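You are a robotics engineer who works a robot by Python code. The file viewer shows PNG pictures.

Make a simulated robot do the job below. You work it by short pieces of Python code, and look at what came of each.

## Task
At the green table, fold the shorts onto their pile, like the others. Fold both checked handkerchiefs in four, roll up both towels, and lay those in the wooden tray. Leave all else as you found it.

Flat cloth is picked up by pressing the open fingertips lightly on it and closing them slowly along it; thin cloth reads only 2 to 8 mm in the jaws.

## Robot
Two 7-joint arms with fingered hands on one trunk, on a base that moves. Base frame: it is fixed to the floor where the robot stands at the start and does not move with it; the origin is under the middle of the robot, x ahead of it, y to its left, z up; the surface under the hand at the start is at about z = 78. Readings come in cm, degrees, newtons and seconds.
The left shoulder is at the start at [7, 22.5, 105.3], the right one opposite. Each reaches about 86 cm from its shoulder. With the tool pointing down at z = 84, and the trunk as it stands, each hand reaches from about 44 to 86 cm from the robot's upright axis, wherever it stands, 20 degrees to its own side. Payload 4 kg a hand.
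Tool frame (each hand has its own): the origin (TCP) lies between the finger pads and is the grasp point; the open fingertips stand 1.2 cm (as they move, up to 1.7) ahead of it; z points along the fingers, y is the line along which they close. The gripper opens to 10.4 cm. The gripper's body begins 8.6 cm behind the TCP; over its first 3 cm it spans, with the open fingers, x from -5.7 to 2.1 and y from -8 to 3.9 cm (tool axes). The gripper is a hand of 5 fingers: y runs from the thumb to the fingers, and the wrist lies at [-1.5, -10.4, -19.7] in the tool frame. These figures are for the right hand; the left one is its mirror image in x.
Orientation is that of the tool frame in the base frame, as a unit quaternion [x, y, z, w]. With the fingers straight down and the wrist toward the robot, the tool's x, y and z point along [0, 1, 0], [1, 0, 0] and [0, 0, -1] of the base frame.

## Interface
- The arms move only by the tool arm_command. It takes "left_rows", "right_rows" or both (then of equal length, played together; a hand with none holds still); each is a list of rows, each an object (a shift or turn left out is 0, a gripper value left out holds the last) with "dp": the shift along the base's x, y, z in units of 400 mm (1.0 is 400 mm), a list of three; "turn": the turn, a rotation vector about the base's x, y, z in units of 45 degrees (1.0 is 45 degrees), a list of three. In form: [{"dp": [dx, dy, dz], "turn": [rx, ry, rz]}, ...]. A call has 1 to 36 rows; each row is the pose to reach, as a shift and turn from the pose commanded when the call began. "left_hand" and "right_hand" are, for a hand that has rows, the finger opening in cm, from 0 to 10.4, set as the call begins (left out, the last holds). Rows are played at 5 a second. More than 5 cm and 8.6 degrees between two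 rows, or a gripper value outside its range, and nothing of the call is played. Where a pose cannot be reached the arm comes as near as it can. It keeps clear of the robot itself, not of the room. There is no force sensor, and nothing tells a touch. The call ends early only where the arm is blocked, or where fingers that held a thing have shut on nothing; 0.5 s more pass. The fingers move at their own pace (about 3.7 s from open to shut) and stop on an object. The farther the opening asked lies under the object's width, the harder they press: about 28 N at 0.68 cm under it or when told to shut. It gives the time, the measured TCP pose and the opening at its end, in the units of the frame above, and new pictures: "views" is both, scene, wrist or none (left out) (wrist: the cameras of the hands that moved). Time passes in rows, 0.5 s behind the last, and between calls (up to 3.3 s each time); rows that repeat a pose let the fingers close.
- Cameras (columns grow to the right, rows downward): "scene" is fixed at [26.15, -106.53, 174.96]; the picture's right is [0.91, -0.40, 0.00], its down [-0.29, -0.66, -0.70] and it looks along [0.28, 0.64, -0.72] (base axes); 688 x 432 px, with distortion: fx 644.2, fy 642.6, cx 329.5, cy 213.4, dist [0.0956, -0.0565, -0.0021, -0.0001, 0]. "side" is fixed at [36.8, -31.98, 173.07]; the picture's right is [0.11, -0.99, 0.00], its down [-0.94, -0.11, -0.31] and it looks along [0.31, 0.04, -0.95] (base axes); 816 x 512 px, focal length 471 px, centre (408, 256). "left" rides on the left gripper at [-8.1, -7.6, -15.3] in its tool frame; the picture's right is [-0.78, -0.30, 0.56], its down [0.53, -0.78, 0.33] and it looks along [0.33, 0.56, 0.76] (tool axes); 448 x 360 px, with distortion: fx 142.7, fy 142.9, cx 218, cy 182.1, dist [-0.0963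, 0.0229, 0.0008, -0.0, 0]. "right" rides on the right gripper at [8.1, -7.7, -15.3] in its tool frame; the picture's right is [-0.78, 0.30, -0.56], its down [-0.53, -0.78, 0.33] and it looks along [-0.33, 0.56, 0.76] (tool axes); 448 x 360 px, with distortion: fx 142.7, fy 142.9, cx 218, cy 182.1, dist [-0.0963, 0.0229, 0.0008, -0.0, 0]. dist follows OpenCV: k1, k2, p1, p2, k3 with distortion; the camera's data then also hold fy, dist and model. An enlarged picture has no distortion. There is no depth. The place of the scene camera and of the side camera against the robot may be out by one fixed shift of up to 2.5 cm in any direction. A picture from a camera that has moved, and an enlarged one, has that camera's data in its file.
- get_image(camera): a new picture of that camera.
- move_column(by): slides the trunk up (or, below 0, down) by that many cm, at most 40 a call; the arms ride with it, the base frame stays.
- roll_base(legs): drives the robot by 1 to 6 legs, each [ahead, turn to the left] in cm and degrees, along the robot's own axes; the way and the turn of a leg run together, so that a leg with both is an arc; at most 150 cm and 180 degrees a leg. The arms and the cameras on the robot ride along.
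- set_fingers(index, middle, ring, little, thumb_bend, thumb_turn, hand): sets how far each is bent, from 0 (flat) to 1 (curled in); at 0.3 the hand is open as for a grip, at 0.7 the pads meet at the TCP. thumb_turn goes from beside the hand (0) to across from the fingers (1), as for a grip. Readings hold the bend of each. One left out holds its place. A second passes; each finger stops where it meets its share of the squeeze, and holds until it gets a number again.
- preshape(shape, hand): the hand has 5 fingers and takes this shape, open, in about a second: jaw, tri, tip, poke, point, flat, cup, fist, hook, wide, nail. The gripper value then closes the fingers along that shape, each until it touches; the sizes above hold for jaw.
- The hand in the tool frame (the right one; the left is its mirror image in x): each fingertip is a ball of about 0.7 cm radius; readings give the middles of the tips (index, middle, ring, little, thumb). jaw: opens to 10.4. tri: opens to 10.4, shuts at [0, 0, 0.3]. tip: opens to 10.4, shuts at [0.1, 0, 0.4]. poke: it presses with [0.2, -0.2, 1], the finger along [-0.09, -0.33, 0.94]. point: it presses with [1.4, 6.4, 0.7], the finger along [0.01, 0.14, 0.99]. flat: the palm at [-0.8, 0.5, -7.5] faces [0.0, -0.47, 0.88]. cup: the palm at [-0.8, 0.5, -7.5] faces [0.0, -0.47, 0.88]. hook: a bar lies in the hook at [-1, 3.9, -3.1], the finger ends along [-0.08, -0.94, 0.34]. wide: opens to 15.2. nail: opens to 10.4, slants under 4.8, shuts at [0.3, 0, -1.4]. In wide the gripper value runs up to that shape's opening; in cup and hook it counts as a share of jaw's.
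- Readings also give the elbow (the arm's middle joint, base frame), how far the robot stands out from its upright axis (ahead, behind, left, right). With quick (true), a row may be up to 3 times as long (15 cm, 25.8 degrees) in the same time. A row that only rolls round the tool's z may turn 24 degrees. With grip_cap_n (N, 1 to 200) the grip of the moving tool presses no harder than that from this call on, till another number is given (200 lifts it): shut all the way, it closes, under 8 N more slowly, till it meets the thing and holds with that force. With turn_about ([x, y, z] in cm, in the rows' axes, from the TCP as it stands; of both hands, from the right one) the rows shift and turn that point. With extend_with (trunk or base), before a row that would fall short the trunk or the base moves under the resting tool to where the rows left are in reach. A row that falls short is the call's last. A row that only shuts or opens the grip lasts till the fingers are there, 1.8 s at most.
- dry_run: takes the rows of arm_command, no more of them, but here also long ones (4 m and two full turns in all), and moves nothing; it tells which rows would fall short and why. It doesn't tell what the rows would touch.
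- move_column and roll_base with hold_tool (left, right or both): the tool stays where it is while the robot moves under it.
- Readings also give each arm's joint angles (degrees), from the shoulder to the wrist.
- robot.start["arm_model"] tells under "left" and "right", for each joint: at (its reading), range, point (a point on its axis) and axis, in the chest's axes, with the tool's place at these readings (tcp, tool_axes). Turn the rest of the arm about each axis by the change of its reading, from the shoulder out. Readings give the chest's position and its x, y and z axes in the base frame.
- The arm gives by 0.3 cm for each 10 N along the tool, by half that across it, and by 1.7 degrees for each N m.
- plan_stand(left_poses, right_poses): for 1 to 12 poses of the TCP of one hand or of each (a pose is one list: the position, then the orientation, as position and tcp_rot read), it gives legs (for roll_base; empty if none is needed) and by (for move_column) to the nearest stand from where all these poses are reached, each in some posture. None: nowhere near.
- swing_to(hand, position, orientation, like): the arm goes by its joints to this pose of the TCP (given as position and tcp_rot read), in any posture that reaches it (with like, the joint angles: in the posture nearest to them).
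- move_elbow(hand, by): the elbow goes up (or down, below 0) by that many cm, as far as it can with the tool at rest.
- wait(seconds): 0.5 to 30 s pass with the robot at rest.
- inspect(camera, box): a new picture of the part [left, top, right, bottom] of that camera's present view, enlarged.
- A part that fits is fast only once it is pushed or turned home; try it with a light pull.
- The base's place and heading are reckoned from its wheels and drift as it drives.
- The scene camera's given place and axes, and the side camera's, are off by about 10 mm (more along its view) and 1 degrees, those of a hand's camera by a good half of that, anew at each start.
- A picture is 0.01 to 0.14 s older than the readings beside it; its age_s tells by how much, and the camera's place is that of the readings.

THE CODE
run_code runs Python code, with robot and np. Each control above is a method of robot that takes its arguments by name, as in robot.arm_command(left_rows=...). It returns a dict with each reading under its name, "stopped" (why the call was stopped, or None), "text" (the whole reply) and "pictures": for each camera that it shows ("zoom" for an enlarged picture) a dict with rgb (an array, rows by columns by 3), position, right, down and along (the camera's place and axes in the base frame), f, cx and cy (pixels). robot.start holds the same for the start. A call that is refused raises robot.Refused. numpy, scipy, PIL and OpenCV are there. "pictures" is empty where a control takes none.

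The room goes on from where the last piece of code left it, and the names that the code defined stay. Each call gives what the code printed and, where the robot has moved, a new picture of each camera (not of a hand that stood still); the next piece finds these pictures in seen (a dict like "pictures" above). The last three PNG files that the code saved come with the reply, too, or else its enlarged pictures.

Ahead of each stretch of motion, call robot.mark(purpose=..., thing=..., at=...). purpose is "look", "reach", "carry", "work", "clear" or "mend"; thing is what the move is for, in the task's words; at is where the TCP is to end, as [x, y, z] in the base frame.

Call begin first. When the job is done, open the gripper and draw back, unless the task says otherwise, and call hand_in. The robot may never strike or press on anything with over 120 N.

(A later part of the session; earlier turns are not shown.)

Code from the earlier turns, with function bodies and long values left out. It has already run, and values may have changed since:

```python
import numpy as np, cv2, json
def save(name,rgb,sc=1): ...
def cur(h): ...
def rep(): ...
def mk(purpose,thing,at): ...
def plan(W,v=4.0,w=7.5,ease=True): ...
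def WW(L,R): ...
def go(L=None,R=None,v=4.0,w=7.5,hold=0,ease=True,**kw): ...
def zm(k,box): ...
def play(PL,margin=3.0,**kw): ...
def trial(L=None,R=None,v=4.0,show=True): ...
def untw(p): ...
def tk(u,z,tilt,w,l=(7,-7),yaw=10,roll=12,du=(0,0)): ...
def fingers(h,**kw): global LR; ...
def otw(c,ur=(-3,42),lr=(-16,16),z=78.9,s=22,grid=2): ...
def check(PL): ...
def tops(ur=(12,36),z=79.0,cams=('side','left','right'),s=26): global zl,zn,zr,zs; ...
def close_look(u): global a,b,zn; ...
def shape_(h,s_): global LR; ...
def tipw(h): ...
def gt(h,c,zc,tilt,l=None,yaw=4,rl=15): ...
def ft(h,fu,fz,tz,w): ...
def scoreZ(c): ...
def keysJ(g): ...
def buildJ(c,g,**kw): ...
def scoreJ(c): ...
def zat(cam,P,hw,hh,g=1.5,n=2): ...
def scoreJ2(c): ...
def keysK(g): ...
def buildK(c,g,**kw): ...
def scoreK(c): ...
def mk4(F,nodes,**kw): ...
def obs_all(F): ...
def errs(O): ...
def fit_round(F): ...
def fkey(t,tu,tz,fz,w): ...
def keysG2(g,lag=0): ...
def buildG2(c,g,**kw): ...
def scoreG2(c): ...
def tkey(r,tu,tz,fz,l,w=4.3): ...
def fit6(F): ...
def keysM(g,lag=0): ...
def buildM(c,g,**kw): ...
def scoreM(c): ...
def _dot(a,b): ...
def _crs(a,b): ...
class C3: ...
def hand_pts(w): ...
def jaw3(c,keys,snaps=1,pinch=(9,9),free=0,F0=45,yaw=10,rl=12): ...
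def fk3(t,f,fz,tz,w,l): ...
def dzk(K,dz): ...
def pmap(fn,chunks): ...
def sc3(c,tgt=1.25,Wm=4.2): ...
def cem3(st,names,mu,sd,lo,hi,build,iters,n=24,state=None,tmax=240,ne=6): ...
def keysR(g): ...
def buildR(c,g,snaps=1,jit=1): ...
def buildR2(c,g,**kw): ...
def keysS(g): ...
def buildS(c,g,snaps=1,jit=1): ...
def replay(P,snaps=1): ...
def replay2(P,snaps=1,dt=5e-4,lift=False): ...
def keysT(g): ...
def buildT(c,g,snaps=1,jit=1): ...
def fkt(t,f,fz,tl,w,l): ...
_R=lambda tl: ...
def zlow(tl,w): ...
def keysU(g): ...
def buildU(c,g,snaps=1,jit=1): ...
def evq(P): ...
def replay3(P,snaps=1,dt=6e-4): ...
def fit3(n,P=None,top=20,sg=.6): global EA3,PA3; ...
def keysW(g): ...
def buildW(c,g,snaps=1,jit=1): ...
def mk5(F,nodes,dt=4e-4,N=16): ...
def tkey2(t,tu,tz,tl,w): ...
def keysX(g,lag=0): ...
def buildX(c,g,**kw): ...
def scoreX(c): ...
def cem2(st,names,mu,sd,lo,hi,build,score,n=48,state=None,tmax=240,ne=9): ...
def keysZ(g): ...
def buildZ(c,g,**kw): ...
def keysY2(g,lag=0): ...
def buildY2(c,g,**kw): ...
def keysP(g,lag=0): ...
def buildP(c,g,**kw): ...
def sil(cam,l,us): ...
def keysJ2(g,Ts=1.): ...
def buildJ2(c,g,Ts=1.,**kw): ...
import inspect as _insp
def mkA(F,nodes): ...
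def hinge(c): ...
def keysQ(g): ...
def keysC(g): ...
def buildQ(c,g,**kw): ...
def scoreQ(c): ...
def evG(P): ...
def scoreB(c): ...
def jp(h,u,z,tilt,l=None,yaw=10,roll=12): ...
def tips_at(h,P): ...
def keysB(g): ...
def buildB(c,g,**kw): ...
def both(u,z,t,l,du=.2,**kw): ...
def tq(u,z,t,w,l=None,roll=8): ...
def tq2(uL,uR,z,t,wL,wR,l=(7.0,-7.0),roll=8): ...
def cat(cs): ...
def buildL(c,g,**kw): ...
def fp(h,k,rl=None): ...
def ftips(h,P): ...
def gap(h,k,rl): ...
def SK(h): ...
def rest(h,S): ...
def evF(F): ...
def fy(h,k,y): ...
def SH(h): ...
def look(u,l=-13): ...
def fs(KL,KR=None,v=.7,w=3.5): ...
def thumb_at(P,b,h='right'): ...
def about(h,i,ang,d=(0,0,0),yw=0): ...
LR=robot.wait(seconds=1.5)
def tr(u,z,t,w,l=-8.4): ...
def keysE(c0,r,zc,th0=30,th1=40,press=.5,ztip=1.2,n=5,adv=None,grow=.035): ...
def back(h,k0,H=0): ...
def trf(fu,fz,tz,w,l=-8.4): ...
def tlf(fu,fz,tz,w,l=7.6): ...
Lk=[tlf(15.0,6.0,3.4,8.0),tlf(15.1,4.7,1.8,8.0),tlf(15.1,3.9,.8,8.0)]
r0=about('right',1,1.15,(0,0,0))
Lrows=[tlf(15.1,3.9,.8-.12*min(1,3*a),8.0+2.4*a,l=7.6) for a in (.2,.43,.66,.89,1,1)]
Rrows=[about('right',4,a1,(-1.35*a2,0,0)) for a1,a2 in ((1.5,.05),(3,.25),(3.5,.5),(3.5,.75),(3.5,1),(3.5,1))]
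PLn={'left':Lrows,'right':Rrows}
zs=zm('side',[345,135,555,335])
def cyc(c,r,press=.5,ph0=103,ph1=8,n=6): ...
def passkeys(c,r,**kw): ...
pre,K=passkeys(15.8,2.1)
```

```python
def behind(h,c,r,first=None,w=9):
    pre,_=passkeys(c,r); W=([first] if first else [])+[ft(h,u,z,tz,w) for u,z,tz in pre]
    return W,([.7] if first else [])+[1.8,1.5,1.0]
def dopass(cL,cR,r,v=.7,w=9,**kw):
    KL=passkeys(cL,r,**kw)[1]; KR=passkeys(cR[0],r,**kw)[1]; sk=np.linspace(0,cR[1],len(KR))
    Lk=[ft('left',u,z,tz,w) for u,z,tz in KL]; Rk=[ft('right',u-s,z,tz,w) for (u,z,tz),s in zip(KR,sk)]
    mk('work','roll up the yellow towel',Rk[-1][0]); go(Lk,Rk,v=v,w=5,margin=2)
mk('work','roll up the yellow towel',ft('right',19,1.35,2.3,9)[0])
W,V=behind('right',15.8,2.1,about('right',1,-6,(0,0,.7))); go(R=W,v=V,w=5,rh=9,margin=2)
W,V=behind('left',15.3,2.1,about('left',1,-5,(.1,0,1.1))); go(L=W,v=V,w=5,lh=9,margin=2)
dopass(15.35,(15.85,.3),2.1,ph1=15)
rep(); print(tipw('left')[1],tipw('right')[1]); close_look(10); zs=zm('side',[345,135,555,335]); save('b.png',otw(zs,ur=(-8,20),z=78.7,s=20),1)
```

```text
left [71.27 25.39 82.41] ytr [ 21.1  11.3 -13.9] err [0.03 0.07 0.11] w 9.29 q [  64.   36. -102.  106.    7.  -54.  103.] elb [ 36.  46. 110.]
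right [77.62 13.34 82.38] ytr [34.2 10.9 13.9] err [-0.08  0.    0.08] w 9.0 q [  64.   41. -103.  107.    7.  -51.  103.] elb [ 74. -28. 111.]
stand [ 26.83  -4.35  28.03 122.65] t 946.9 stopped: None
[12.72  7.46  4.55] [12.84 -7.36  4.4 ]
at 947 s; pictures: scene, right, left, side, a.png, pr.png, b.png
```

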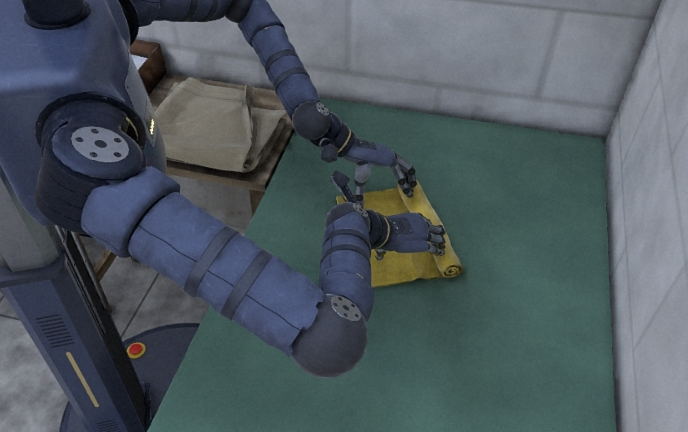

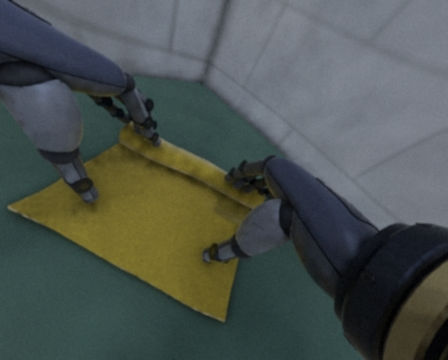

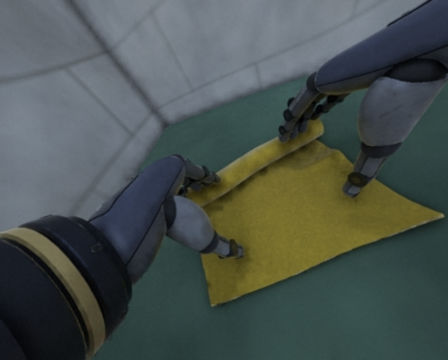

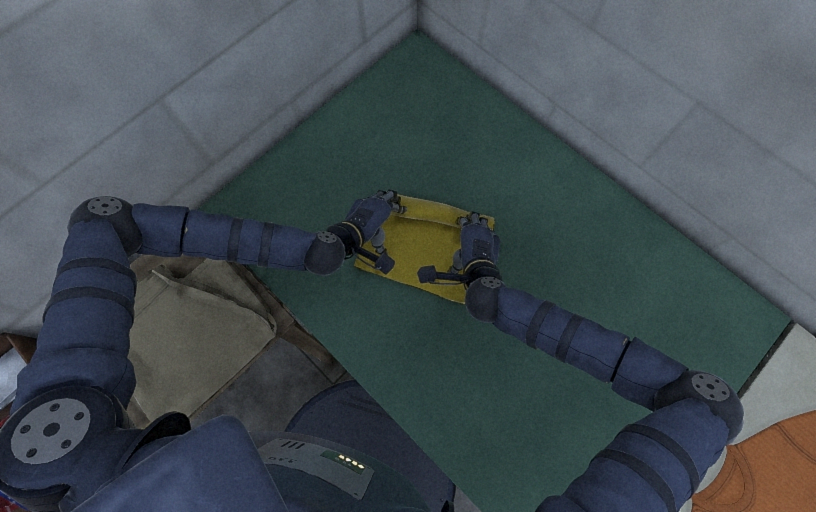

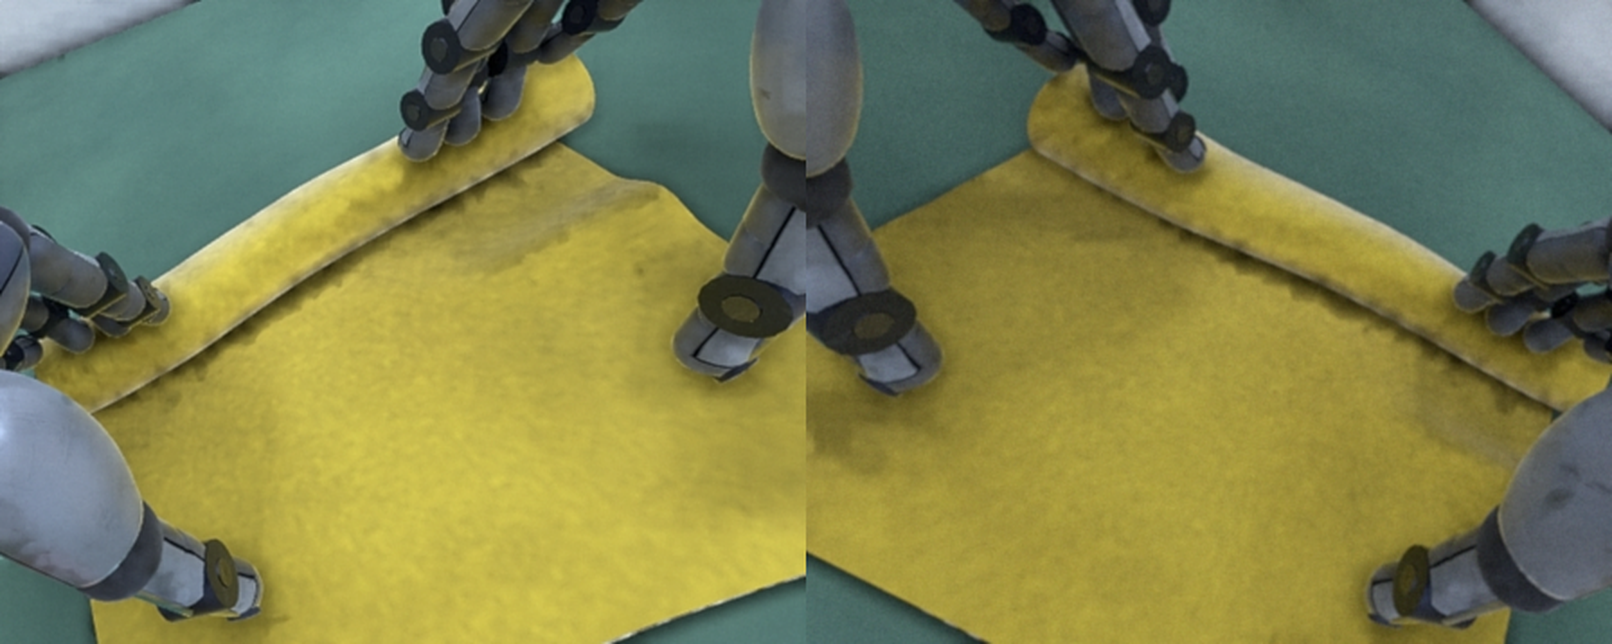

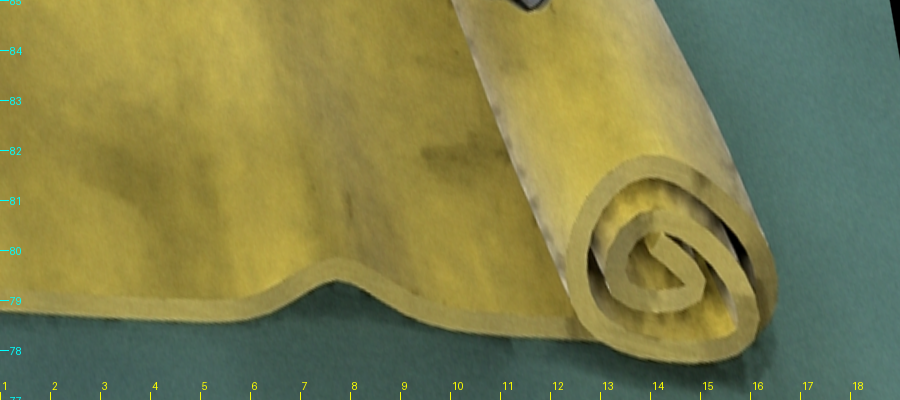

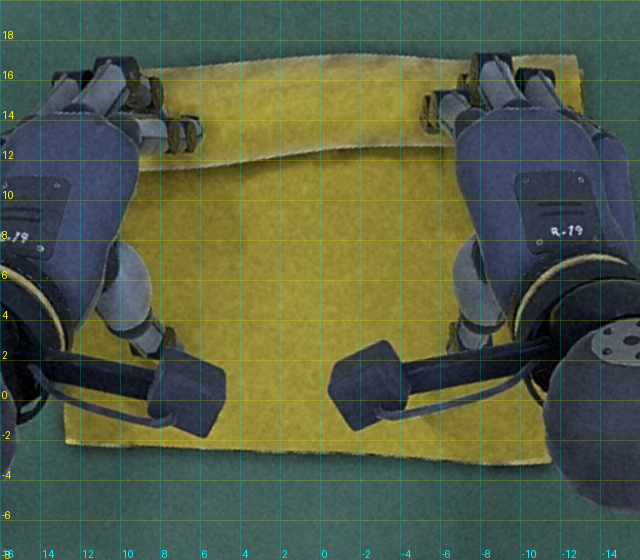

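```python
def both_behind(cL,cR,r,w=9):
    WL=[ft('left',u,z,tz,w) for u,z,tz in passkeys(cL,r)[0]]; WR=[ft('right',u,z,tz,w) for u,z,tz in passkeys(cR,r)[0]]
    up=[(cur(h)[0]+[0,0,1.1],cur(h)[1]) for h in ('left','right')]
    go([up[0]]+WL,[up[1]]+WR,v=[1.2,2,1.6,1.1],w=5.5,margin=2)
both_behind(13.7,14.6,2.2)
dopass(13.7,(14.55,.5),2.15,press=1.1,ph1=15)
rep(); print(tipw('left')[1],tipw('right')[1]); close_look(10); zs=zm('side',[345,135,555,335]); save('b.png',otw(zs,ur=(-8,20),z=78.7,s=20),1)
```

```text
left [69.61 24.52 81.92] ytr [ 21.   11.5 -14. ] err [0.03 0.06 0.09] w 9.29 q [  62.   37. -103.  109.    4.  -56.  105.] elb [ 35.  46. 109.]
right [76.13 12.54 81.89] ytr [34.2 11.  13.9] err [-0.04 -0.01  0.06] w 9.0 q [  63.   41. -104.  110.    4.  -53.  105.] elb [ 73. -28. 110.]
stand [ 26.82  -4.33  28.03 122.71] t 951.8 stopped: None
[10.84  7.45  4.08] [11.16 -7.39  3.91]
at 952 s; pictures: scene, right, left, side, a.png, pr.png, b.png
```

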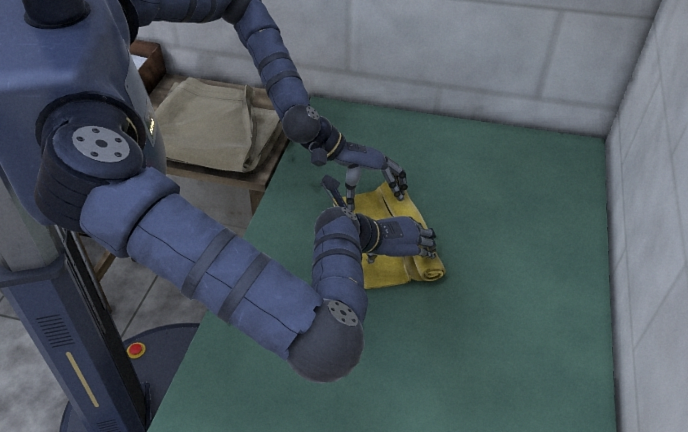

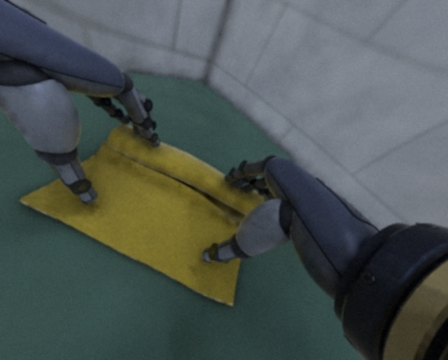

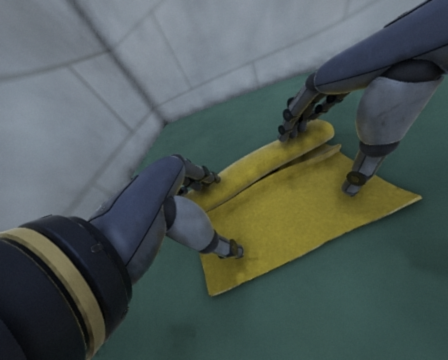

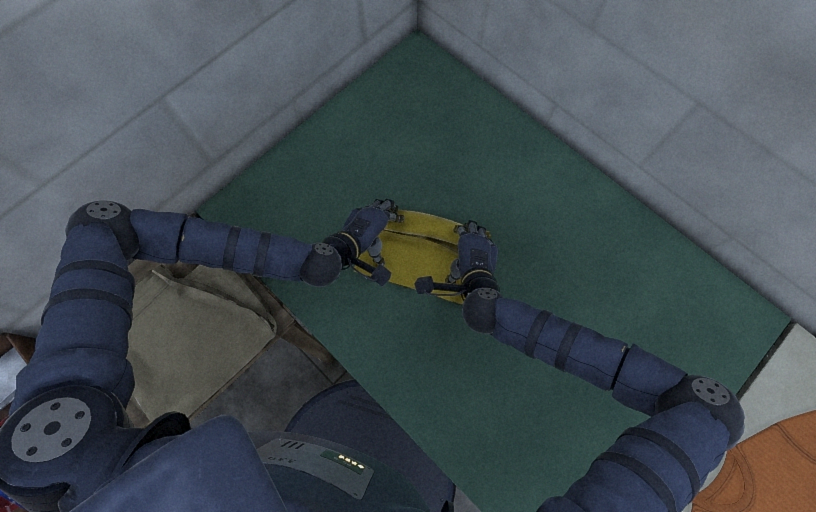

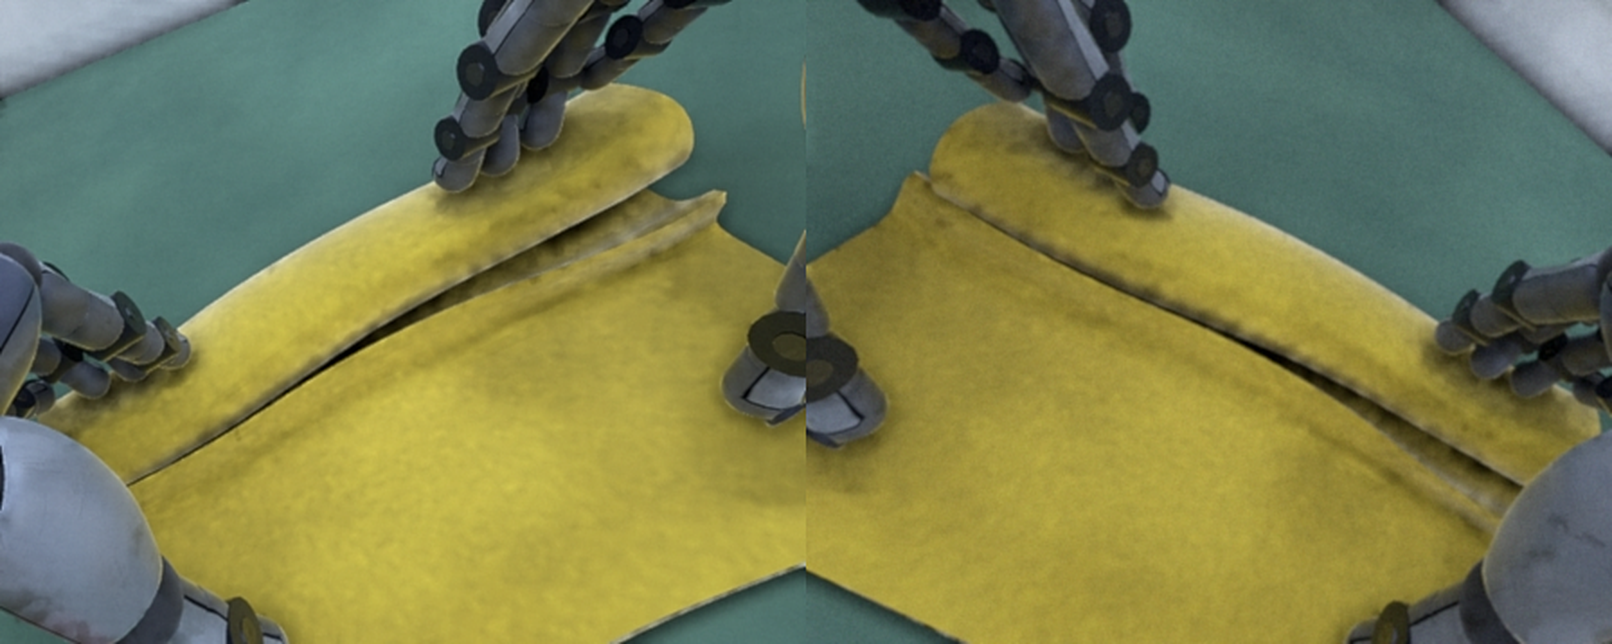

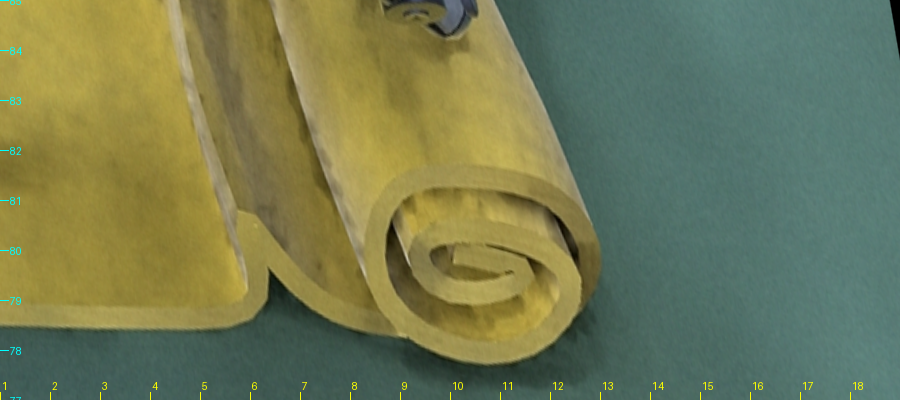

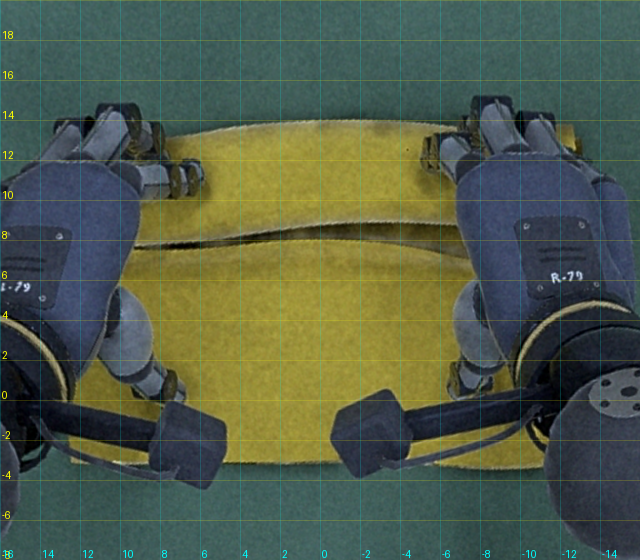

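```python
def keysF(c0,r,zc,s0=5.0,th0=15,th1=15,press=.6,n=5,tail=15,grow=.03):
    rad=np.radians; D0=r-press+.73; K=[]
    for a in np.linspace(0,1,n+1):
        th=th0+(th1-th0)*a; d=a*(s0-r*rad(th1-th0)); s=s0*(1-a); D=D0+grow*d; z=zc+grow*d
        K.append((c0-d+D*np.sin(rad(th))+s*np.cos(rad(th)),z+D*np.cos(rad(th))-s*np.sin(rad(th)),th,c0-d))
    if tail: ph=rad(th1-tail); d+=r*rad(tail); K.append((c0-d+(D-.15)*np.sin(ph),z+(D-.15)*np.cos(ph),th1,c0-d))
    return np.array(K)
mk('mend','smooth the yellow towel',trf(11,3.9,.75,10.4)[0])
Lk=[tlf(10.7,4.0,1.9,8.0,l=7.2),tlf(10.6,3.7,.8,8.0,l=7.3)]; Rk=[trf(11.2,3.9,1.9,8.0,l=-7.4),trf(11.2,3.7,.76,8.0,l=-7.5)]
PLn=plan(WW(Lk,Rk),[.35,.35],2.5,True); check(PLn); play(PLn,lh=8.0,rh=8.0,margin=2); print(tipw('left')[[1,4]],tipw('right')[[1,4]])
A=(.2,.43,.66,.89,1,1)
PLn={'left':[tlf(10.6,3.7,.8-.12*min(1,3*a),8.0+2.4*a,l=7.3) for a in A],'right':[trf(11.2,3.7,.76-.12*min(1,3*a),8.0+2.4*a,l=-7.5) for a in A]}
play(PLn,lh=10.4,rh=10.4,margin=2); print(tipw('left')[[1,4]],tipw('right')[[1,4]])
close_look(7); zs=zm('side',[345,145,555,345]); save('b.png',otw(zs,ur=(-10,18),z=78.7,s=20),1)
for c0 in (10.8,5,-.5):
    K=keysF(c0,2.25,1.9); print(K[[0,-1]].round(1)); trial([fp('left',k) for k in K],[fp('right',k) for k in K],v=2)
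```

```text
left step 0.3 cm 2.3 deg [  59.   33. -104.  107.   -6.  -67.  107.] [ 36.  45. 108.] (np.float64(7.8), 'elbow/wallL', 0)
right step 0.3 cm 2.3 deg [  60.   37. -105.  108.   -7.  -64.  108.] [ 73. -26. 108.] (np.float64(12.7), 'wrist/green', 6)
[[10.69  8.17  3.78]
 [ 1.58  7.37  1.07]] [[11.24 -8.34  3.66]
 [ 2.21 -7.46  0.89]]
[[10.77  8.01  3.71]
 [-0.87  7.37  1.  ]] [[11.28 -8.18  3.69]
 [-0.41 -7.57  0.81]]
[[16.2  2.9 15.  10.8]
 [ 5.2  4.4 15.   5.2]]
10 rows: every row is in reach
    left [  50.   41. -112.  112.  -34.  -56.  107.] [ 30.  46. 105.] (np.float64(2.0), 'wrist/pile', 9)
    right [  49.   46. -111.  113.  -37.  -53.  109.] [ 70. -32. 106.] (np.float64(5.3), 'cam/green', 3)
[[10.4  2.9 15.   5. ]
 [-0.6  4.4 15.  -0.6]]
10 rows: every row is in reach
    left [  46.   41. -116.  118.  -40.  -64.  108.] [ 29.  45. 104.] (np.float64(1.2), 'wrist/pile', 5)
    right [  45.   47. -115.  119.  -43.  -61.  109.] [ 69. -34. 105.] (np.float64(5.2), 'cam/green', 3)
[[ 4.9  2.9 15.  -0.5]
 [-6.1  4.4 15.  -6.1]]
12 rows: every row is in reach
    left [  41.   41. -120.  122.  -45.  -71.  107.] [ 27.  45. 103.] (np.float64(0.9), 'wrist/pile', 5)
    right [  40.   47. -119.  123.  -49.  -68.  109.] [ 67. -34. 104.] (np.float64(5.2), 'cam/green', 5)
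at 955 s; pictures: scene, right, left, side, a.png, pr.png, b.png
```

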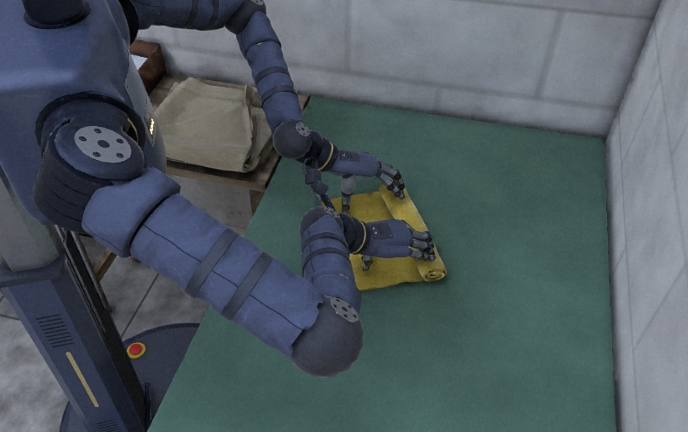

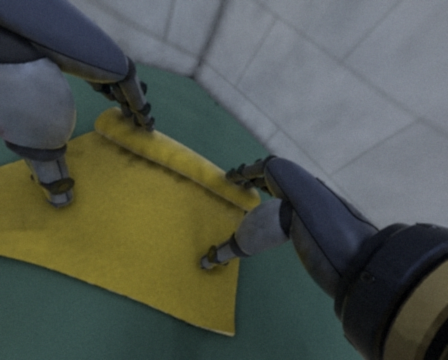

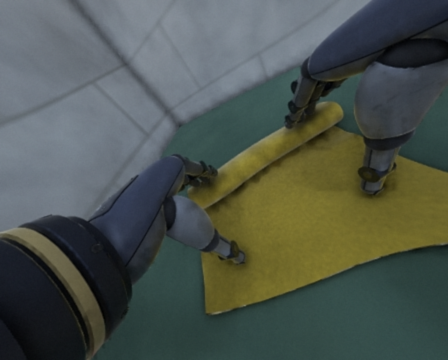

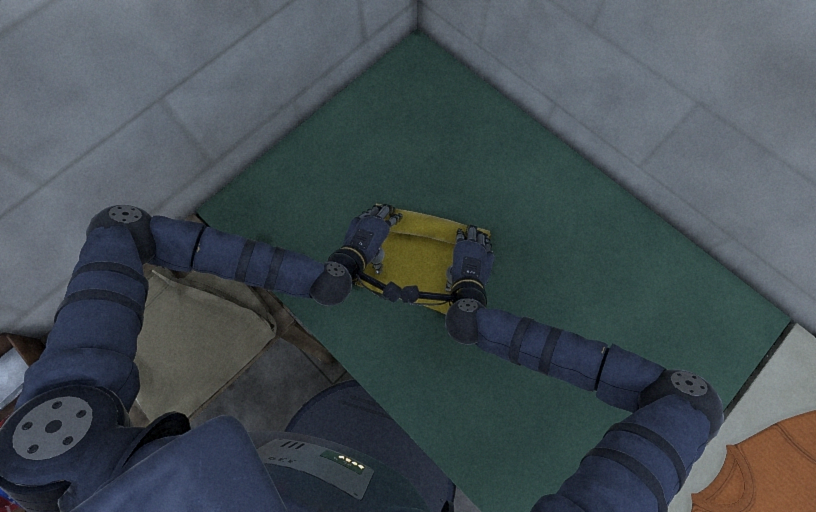

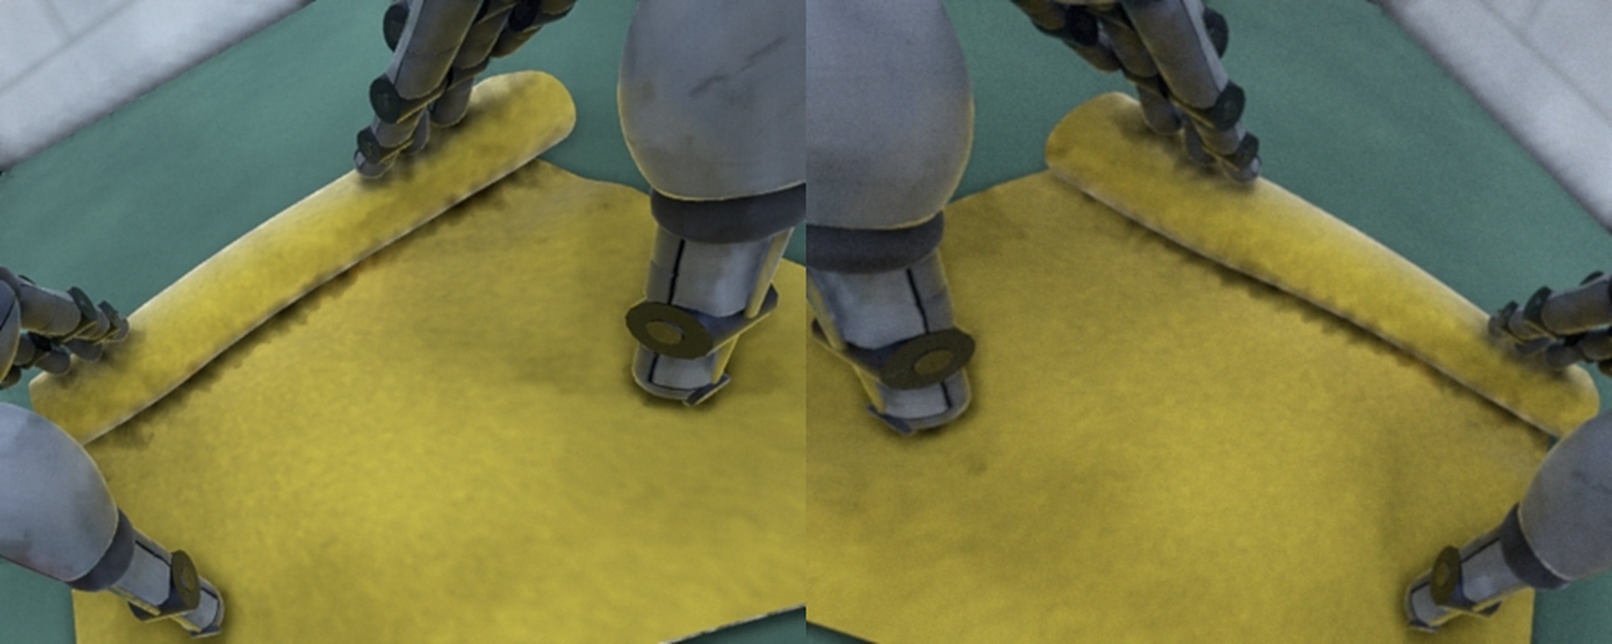

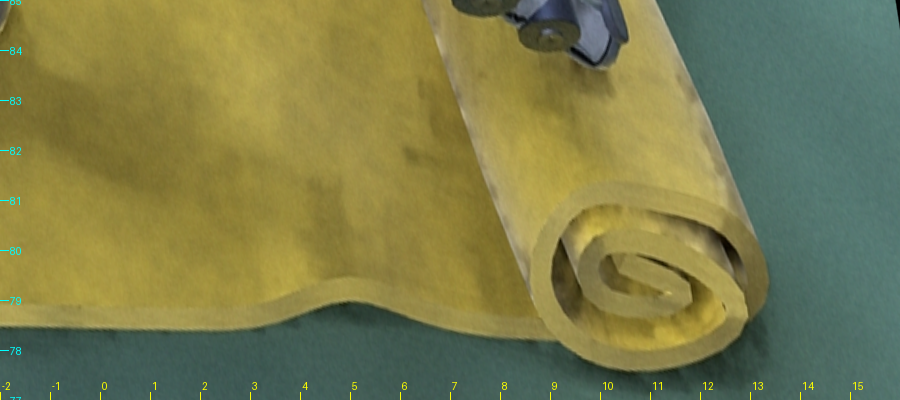

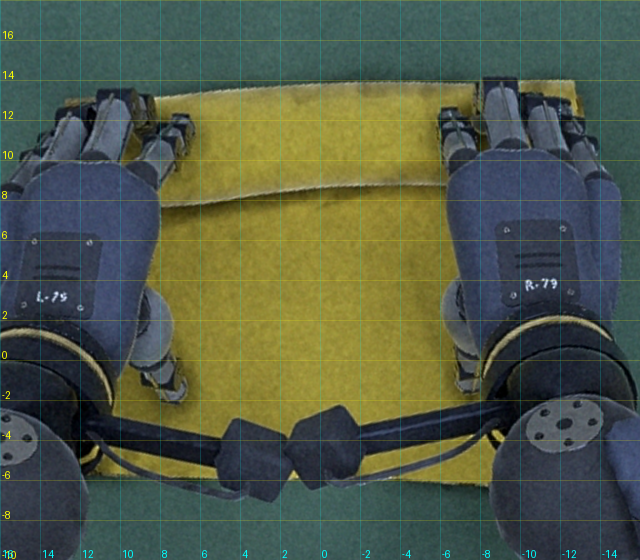

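```python
GL={'left':6.6,'right':-7.1}
def g2(c,zc,t,dl=0,sk=0,rl=11): return gt('left',c-sk/2,zc,t,l=GL['left']+dl,yaw=8,rl=rl),gt('right',c+sk/2,zc,t,l=GL['right']+dl,yaw=8,rl=rl)
up=(about('left',1,-5,(0,.2,1.0)),about('right',1,-5,(0,-.2,1.0)))
K=[up,g2(7.8,5.9,4,sk=.6),g2(10.5,5.4,-6,sk=.9),g2(10.5,2.0,-10,sk=.9)]
Kn=[g2(12,2.7,0,sk=.7),g2(18,3.0,24,sk=.3),g2(24,2.9,46,sk=0)]
trial([k[0] for k in K+Kn],[k[1] for k in K+Kn],v=1.2)
mk('reach','yellow towel',K[-1][1][0])
go([k[0] for k in K],[k[1] for k in K],v=[.7,1.3,1.0,.9],w=5,lh=6.0,rh=6.0,margin=2)
print(tipw('left'),tipw('right'),LR['left_bend'],LR['right_bend']); close_look(9)
```

```text
23 rows: every row is in reach
    left [ 50.  21. -90.  66. -51. -41. 125.] [ 39.  39. 103.] (np.float64(4.5), 'wrist/green', 22)
    right [ 49.  25. -88.  68. -53. -40. 126.] [ 70. -21. 103.] (np.float64(4.5), 'wrist/green', 22)
[[13.65  5.53  1.5 ]
 [13.9   7.17  1.1 ]
 [14.19  8.81  1.18]
 [14.83 10.5   2.13]
 [ 6.47  7.12  2.77]] [[ 14.5   -5.99   1.45]
 [ 14.76  -7.52   1.07]
 [ 15.02  -9.25   1.03]
 [ 15.67 -10.85   1.87]
 [  7.31  -7.58   2.75]] [0.47, 0.47, 0.47, 0.47, 0.47, 1.0] [0.47, 0.47, 0.47, 0.47, 0.46, 0.99]
at 958 s; pictures: scene, right, left, side, a.png, pr.png
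```

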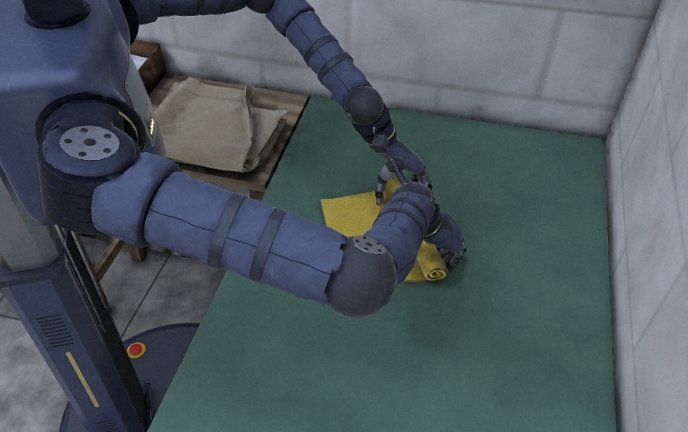

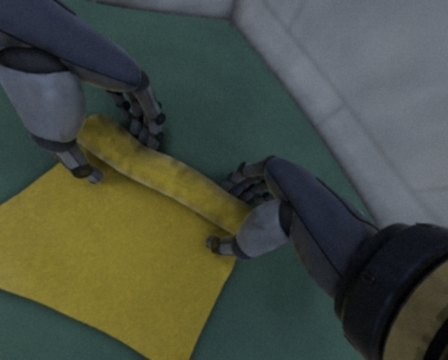

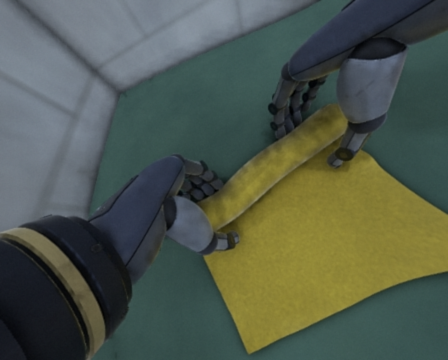

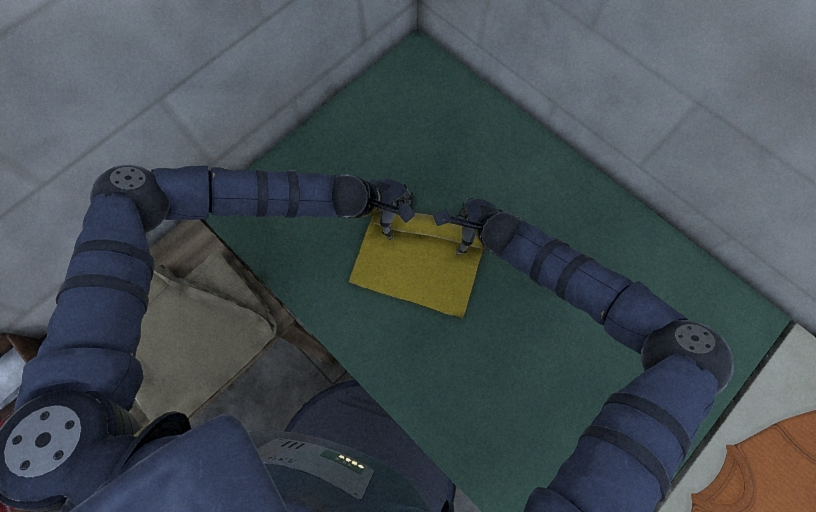

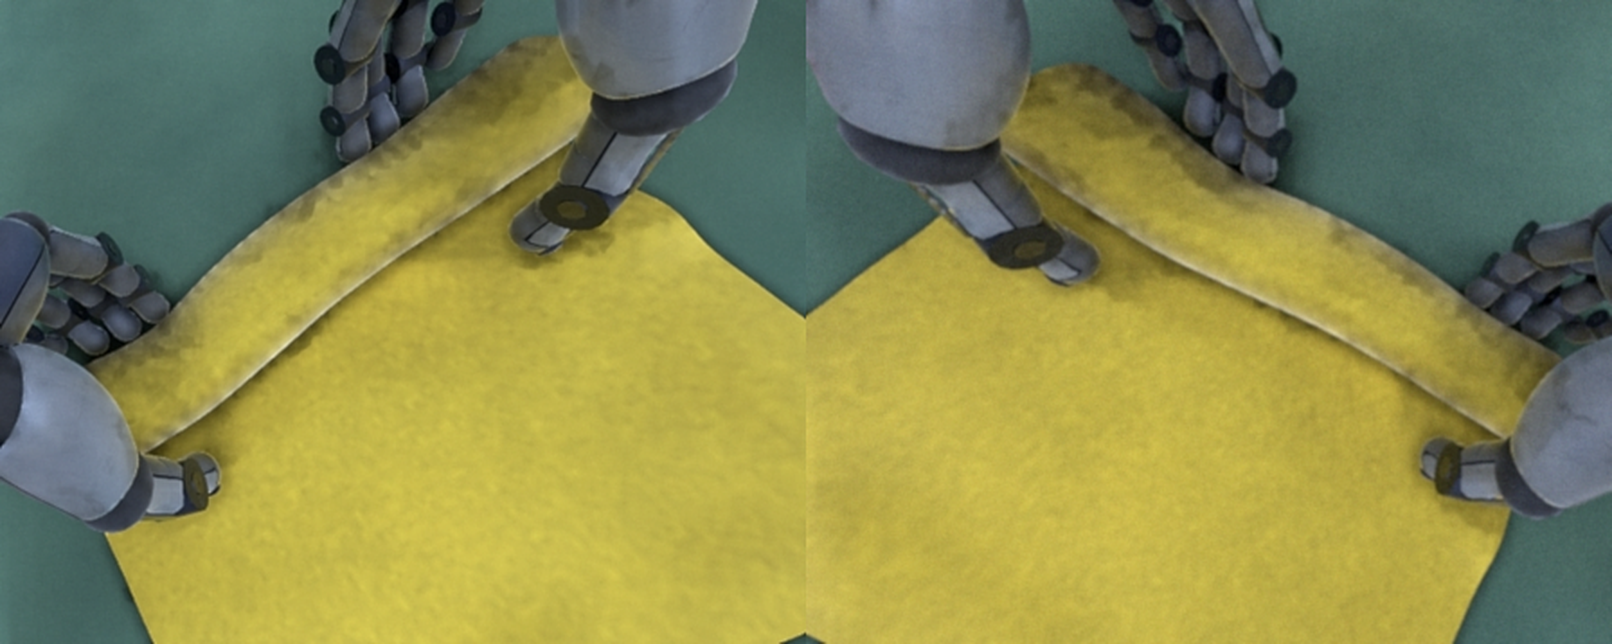

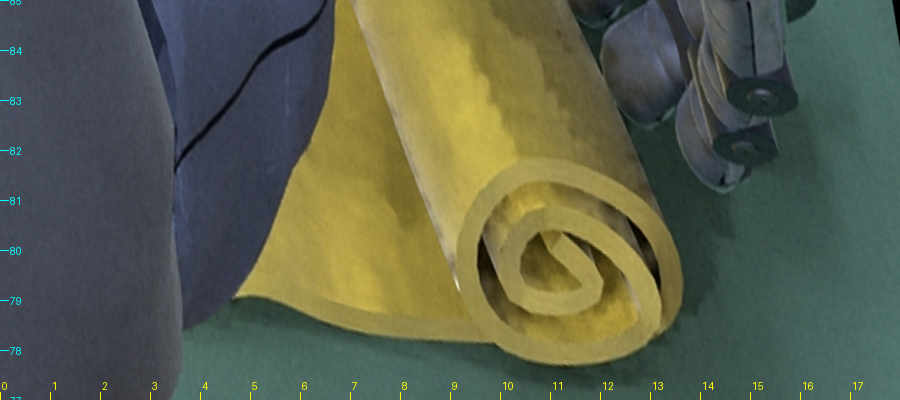

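```python
import datetime
mk('work','yellow towel roll',cur('left')[0])
for h in ('left','right'):
    fingers(h,index=.555,middle=.555,ring=.56,little=.56,thumb_bend=.61)
for h in ('left','right'):
    print(h,np.round([untw(p) for p in tipw(h)],1) if True else '')
print(LR['text'][:900])
close_look(10.5,) 
```

```text
left [[-53.7  16.4   1.7]
 [-52.7  17.7   1.4]
 [-51.8  19.3   1.5]
 [-50.6  20.4   2.3]
 [-57.2  19.4   2.5]]
right [[-58.3   5.6   1.6]
 [-58.8   4.    1.2]
 [-59.5   2.5   1.3]
 [-59.8   0.7   2.1]
 [-62.9   6.8   2.5]]
clock: 959.9
left_position: [73.29, -26.44, 80.65]
left_tcp_rot: [0.804, 0.579, -0.134, -0.008]
left_gripper_width: 3.28
left_shape: fingers
left_bend: [0.54, 0.55, 0.56, 0.56, 0.6, 1.0]
left_fingertips: [[-0.59, 2.69, 0.47], [1.06, 2.71, 0.37], [2.83, 2.61, -0.03], [4.27, 2.75, -1.22], [-0.2, -2.01, 0.3]]
left_joint angles: [74.0, 28.1, -105.8, 87.2, 51.9, -44.5, 74.5]
left_elbow: [59.3, 8.0, 113.9]
right_position: [71.37, -40.12, 80.54]
right_tcp_rot: [0.727, 0.673, 0.02, -0.137]
right_gripper_width: 3.28
right_shape: fingers
right_bend: [0.55, 0.55, 0.56, 0.56, 0.6, 1.0]
right_fingertips: [[0.61, 2.75, 0.46], [-1.09, 2.77, 0.46], [-2.68, 2.61, 0.03], [-4.27, 2.83, -1.17], [0.25, -2.17, 0.3]]
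right_joint angles: [76.1, 31.7, -108.8, 87.1, 54.9, -40.5, 72.4]
right_elbow: [44.4, -65.0, 115.1]
trunk travel left (down, up): [-72.2, 21.8]
robot x, y, heading: [17.63, -20.74, -11.0]
stands o
at 960 s; pictures: scene, right, left, side, a.png, pr.png
```

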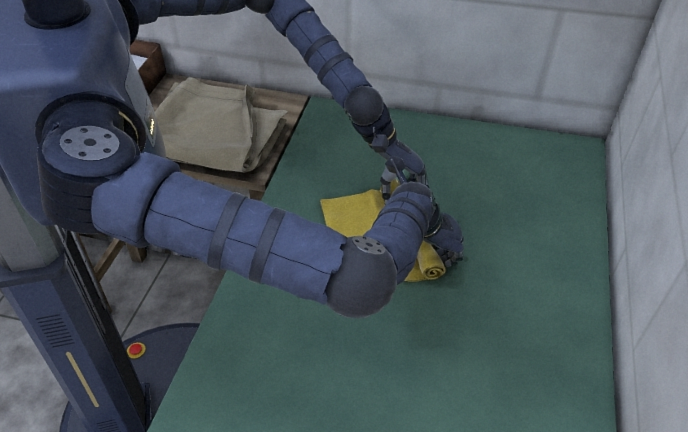

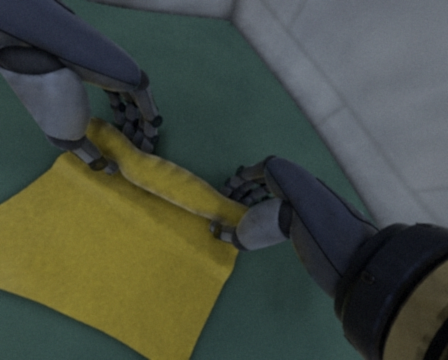

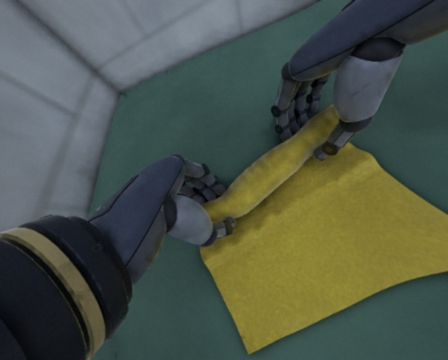

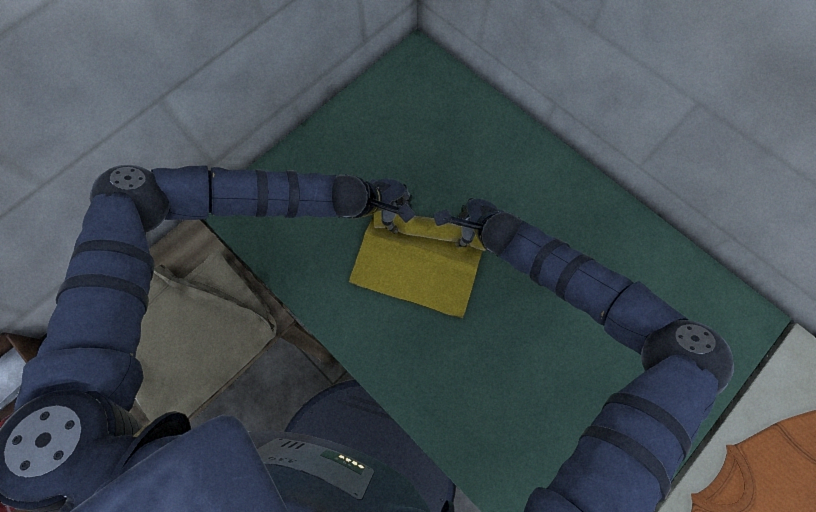

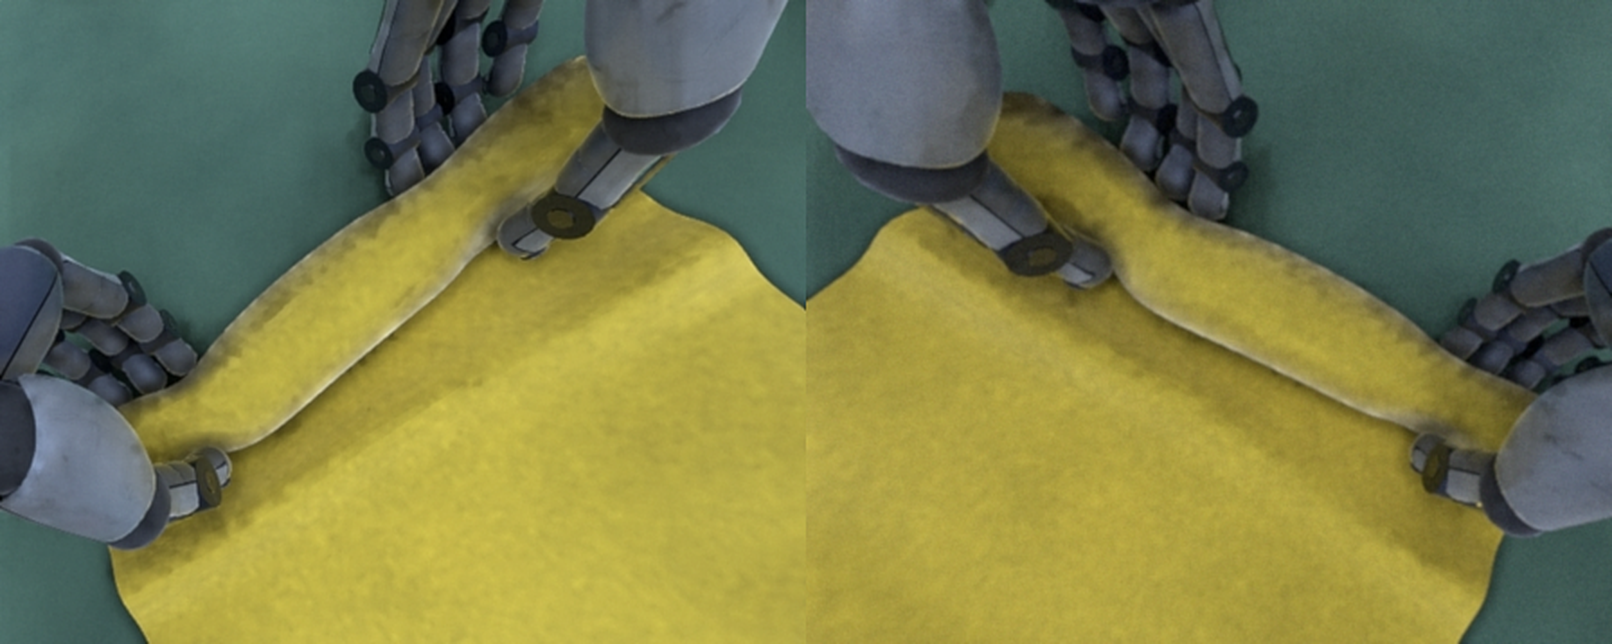

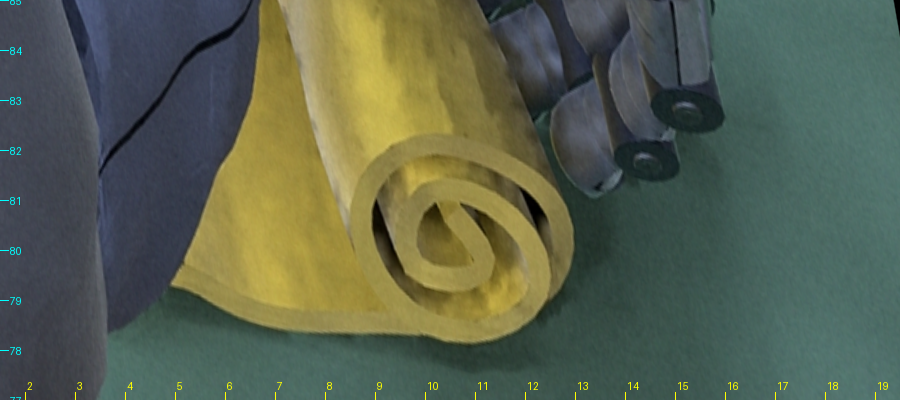

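```python
mk('work','yellow towel roll',g2(24,2.9,46)[0][0])
for h in ('left','right'):
    fingers(h,index=.57,middle=.575,ring=.575,little=.575,thumb_bend=.62)
print(LR['left_gripper_width'],LR['right_gripper_width'])
K=[g2(11.5,2.5,-4,sk=.8),g2(13,2.8,5,sk=.6),g2(18,3.0,24,sk=.3),g2(24,2.8,46)]
L=[k[0] for k in K]; R=[k[1] for k in K]
if trial(L,R,v=1.0):
    go(L,R,v=1.0,w=3.5,margin=2)
for h in ('left','right'): print(h,tipw(h).tolist())
close_look(24)
zs=zm('side',[345,105,555,305]); save('b.png',otw(zs,ur=(-2,34),z=78.7,s=20),1)
```

```text
3.02 3.06
15 rows: every row is in reach
    left [ 50.  21. -90.  66. -51. -41. 125.] [ 39.  39. 103.] (np.float64(4.4), 'wrist/green', 14)
    right [ 49.  25. -88.  68. -53. -40. 126.] [ 70. -21. 103.] (np.float64(4.4), 'wrist/green', 14)
left [[25.73, 5.64, 4.69], [25.93, 7.33, 4.51], [26.16, 9.03, 4.82], [25.66, 10.7, 5.72], [22.7, 6.67, 1.63]]
right [[25.7, -6.17, 4.61], [26.01, -7.78, 4.43], [26.16, -9.39, 4.72], [25.82, -11.23, 5.76], [22.57, -7.21, 1.47]]
at 966 s; pictures: scene, right, left, side, a.png, pr.png, b.png
```

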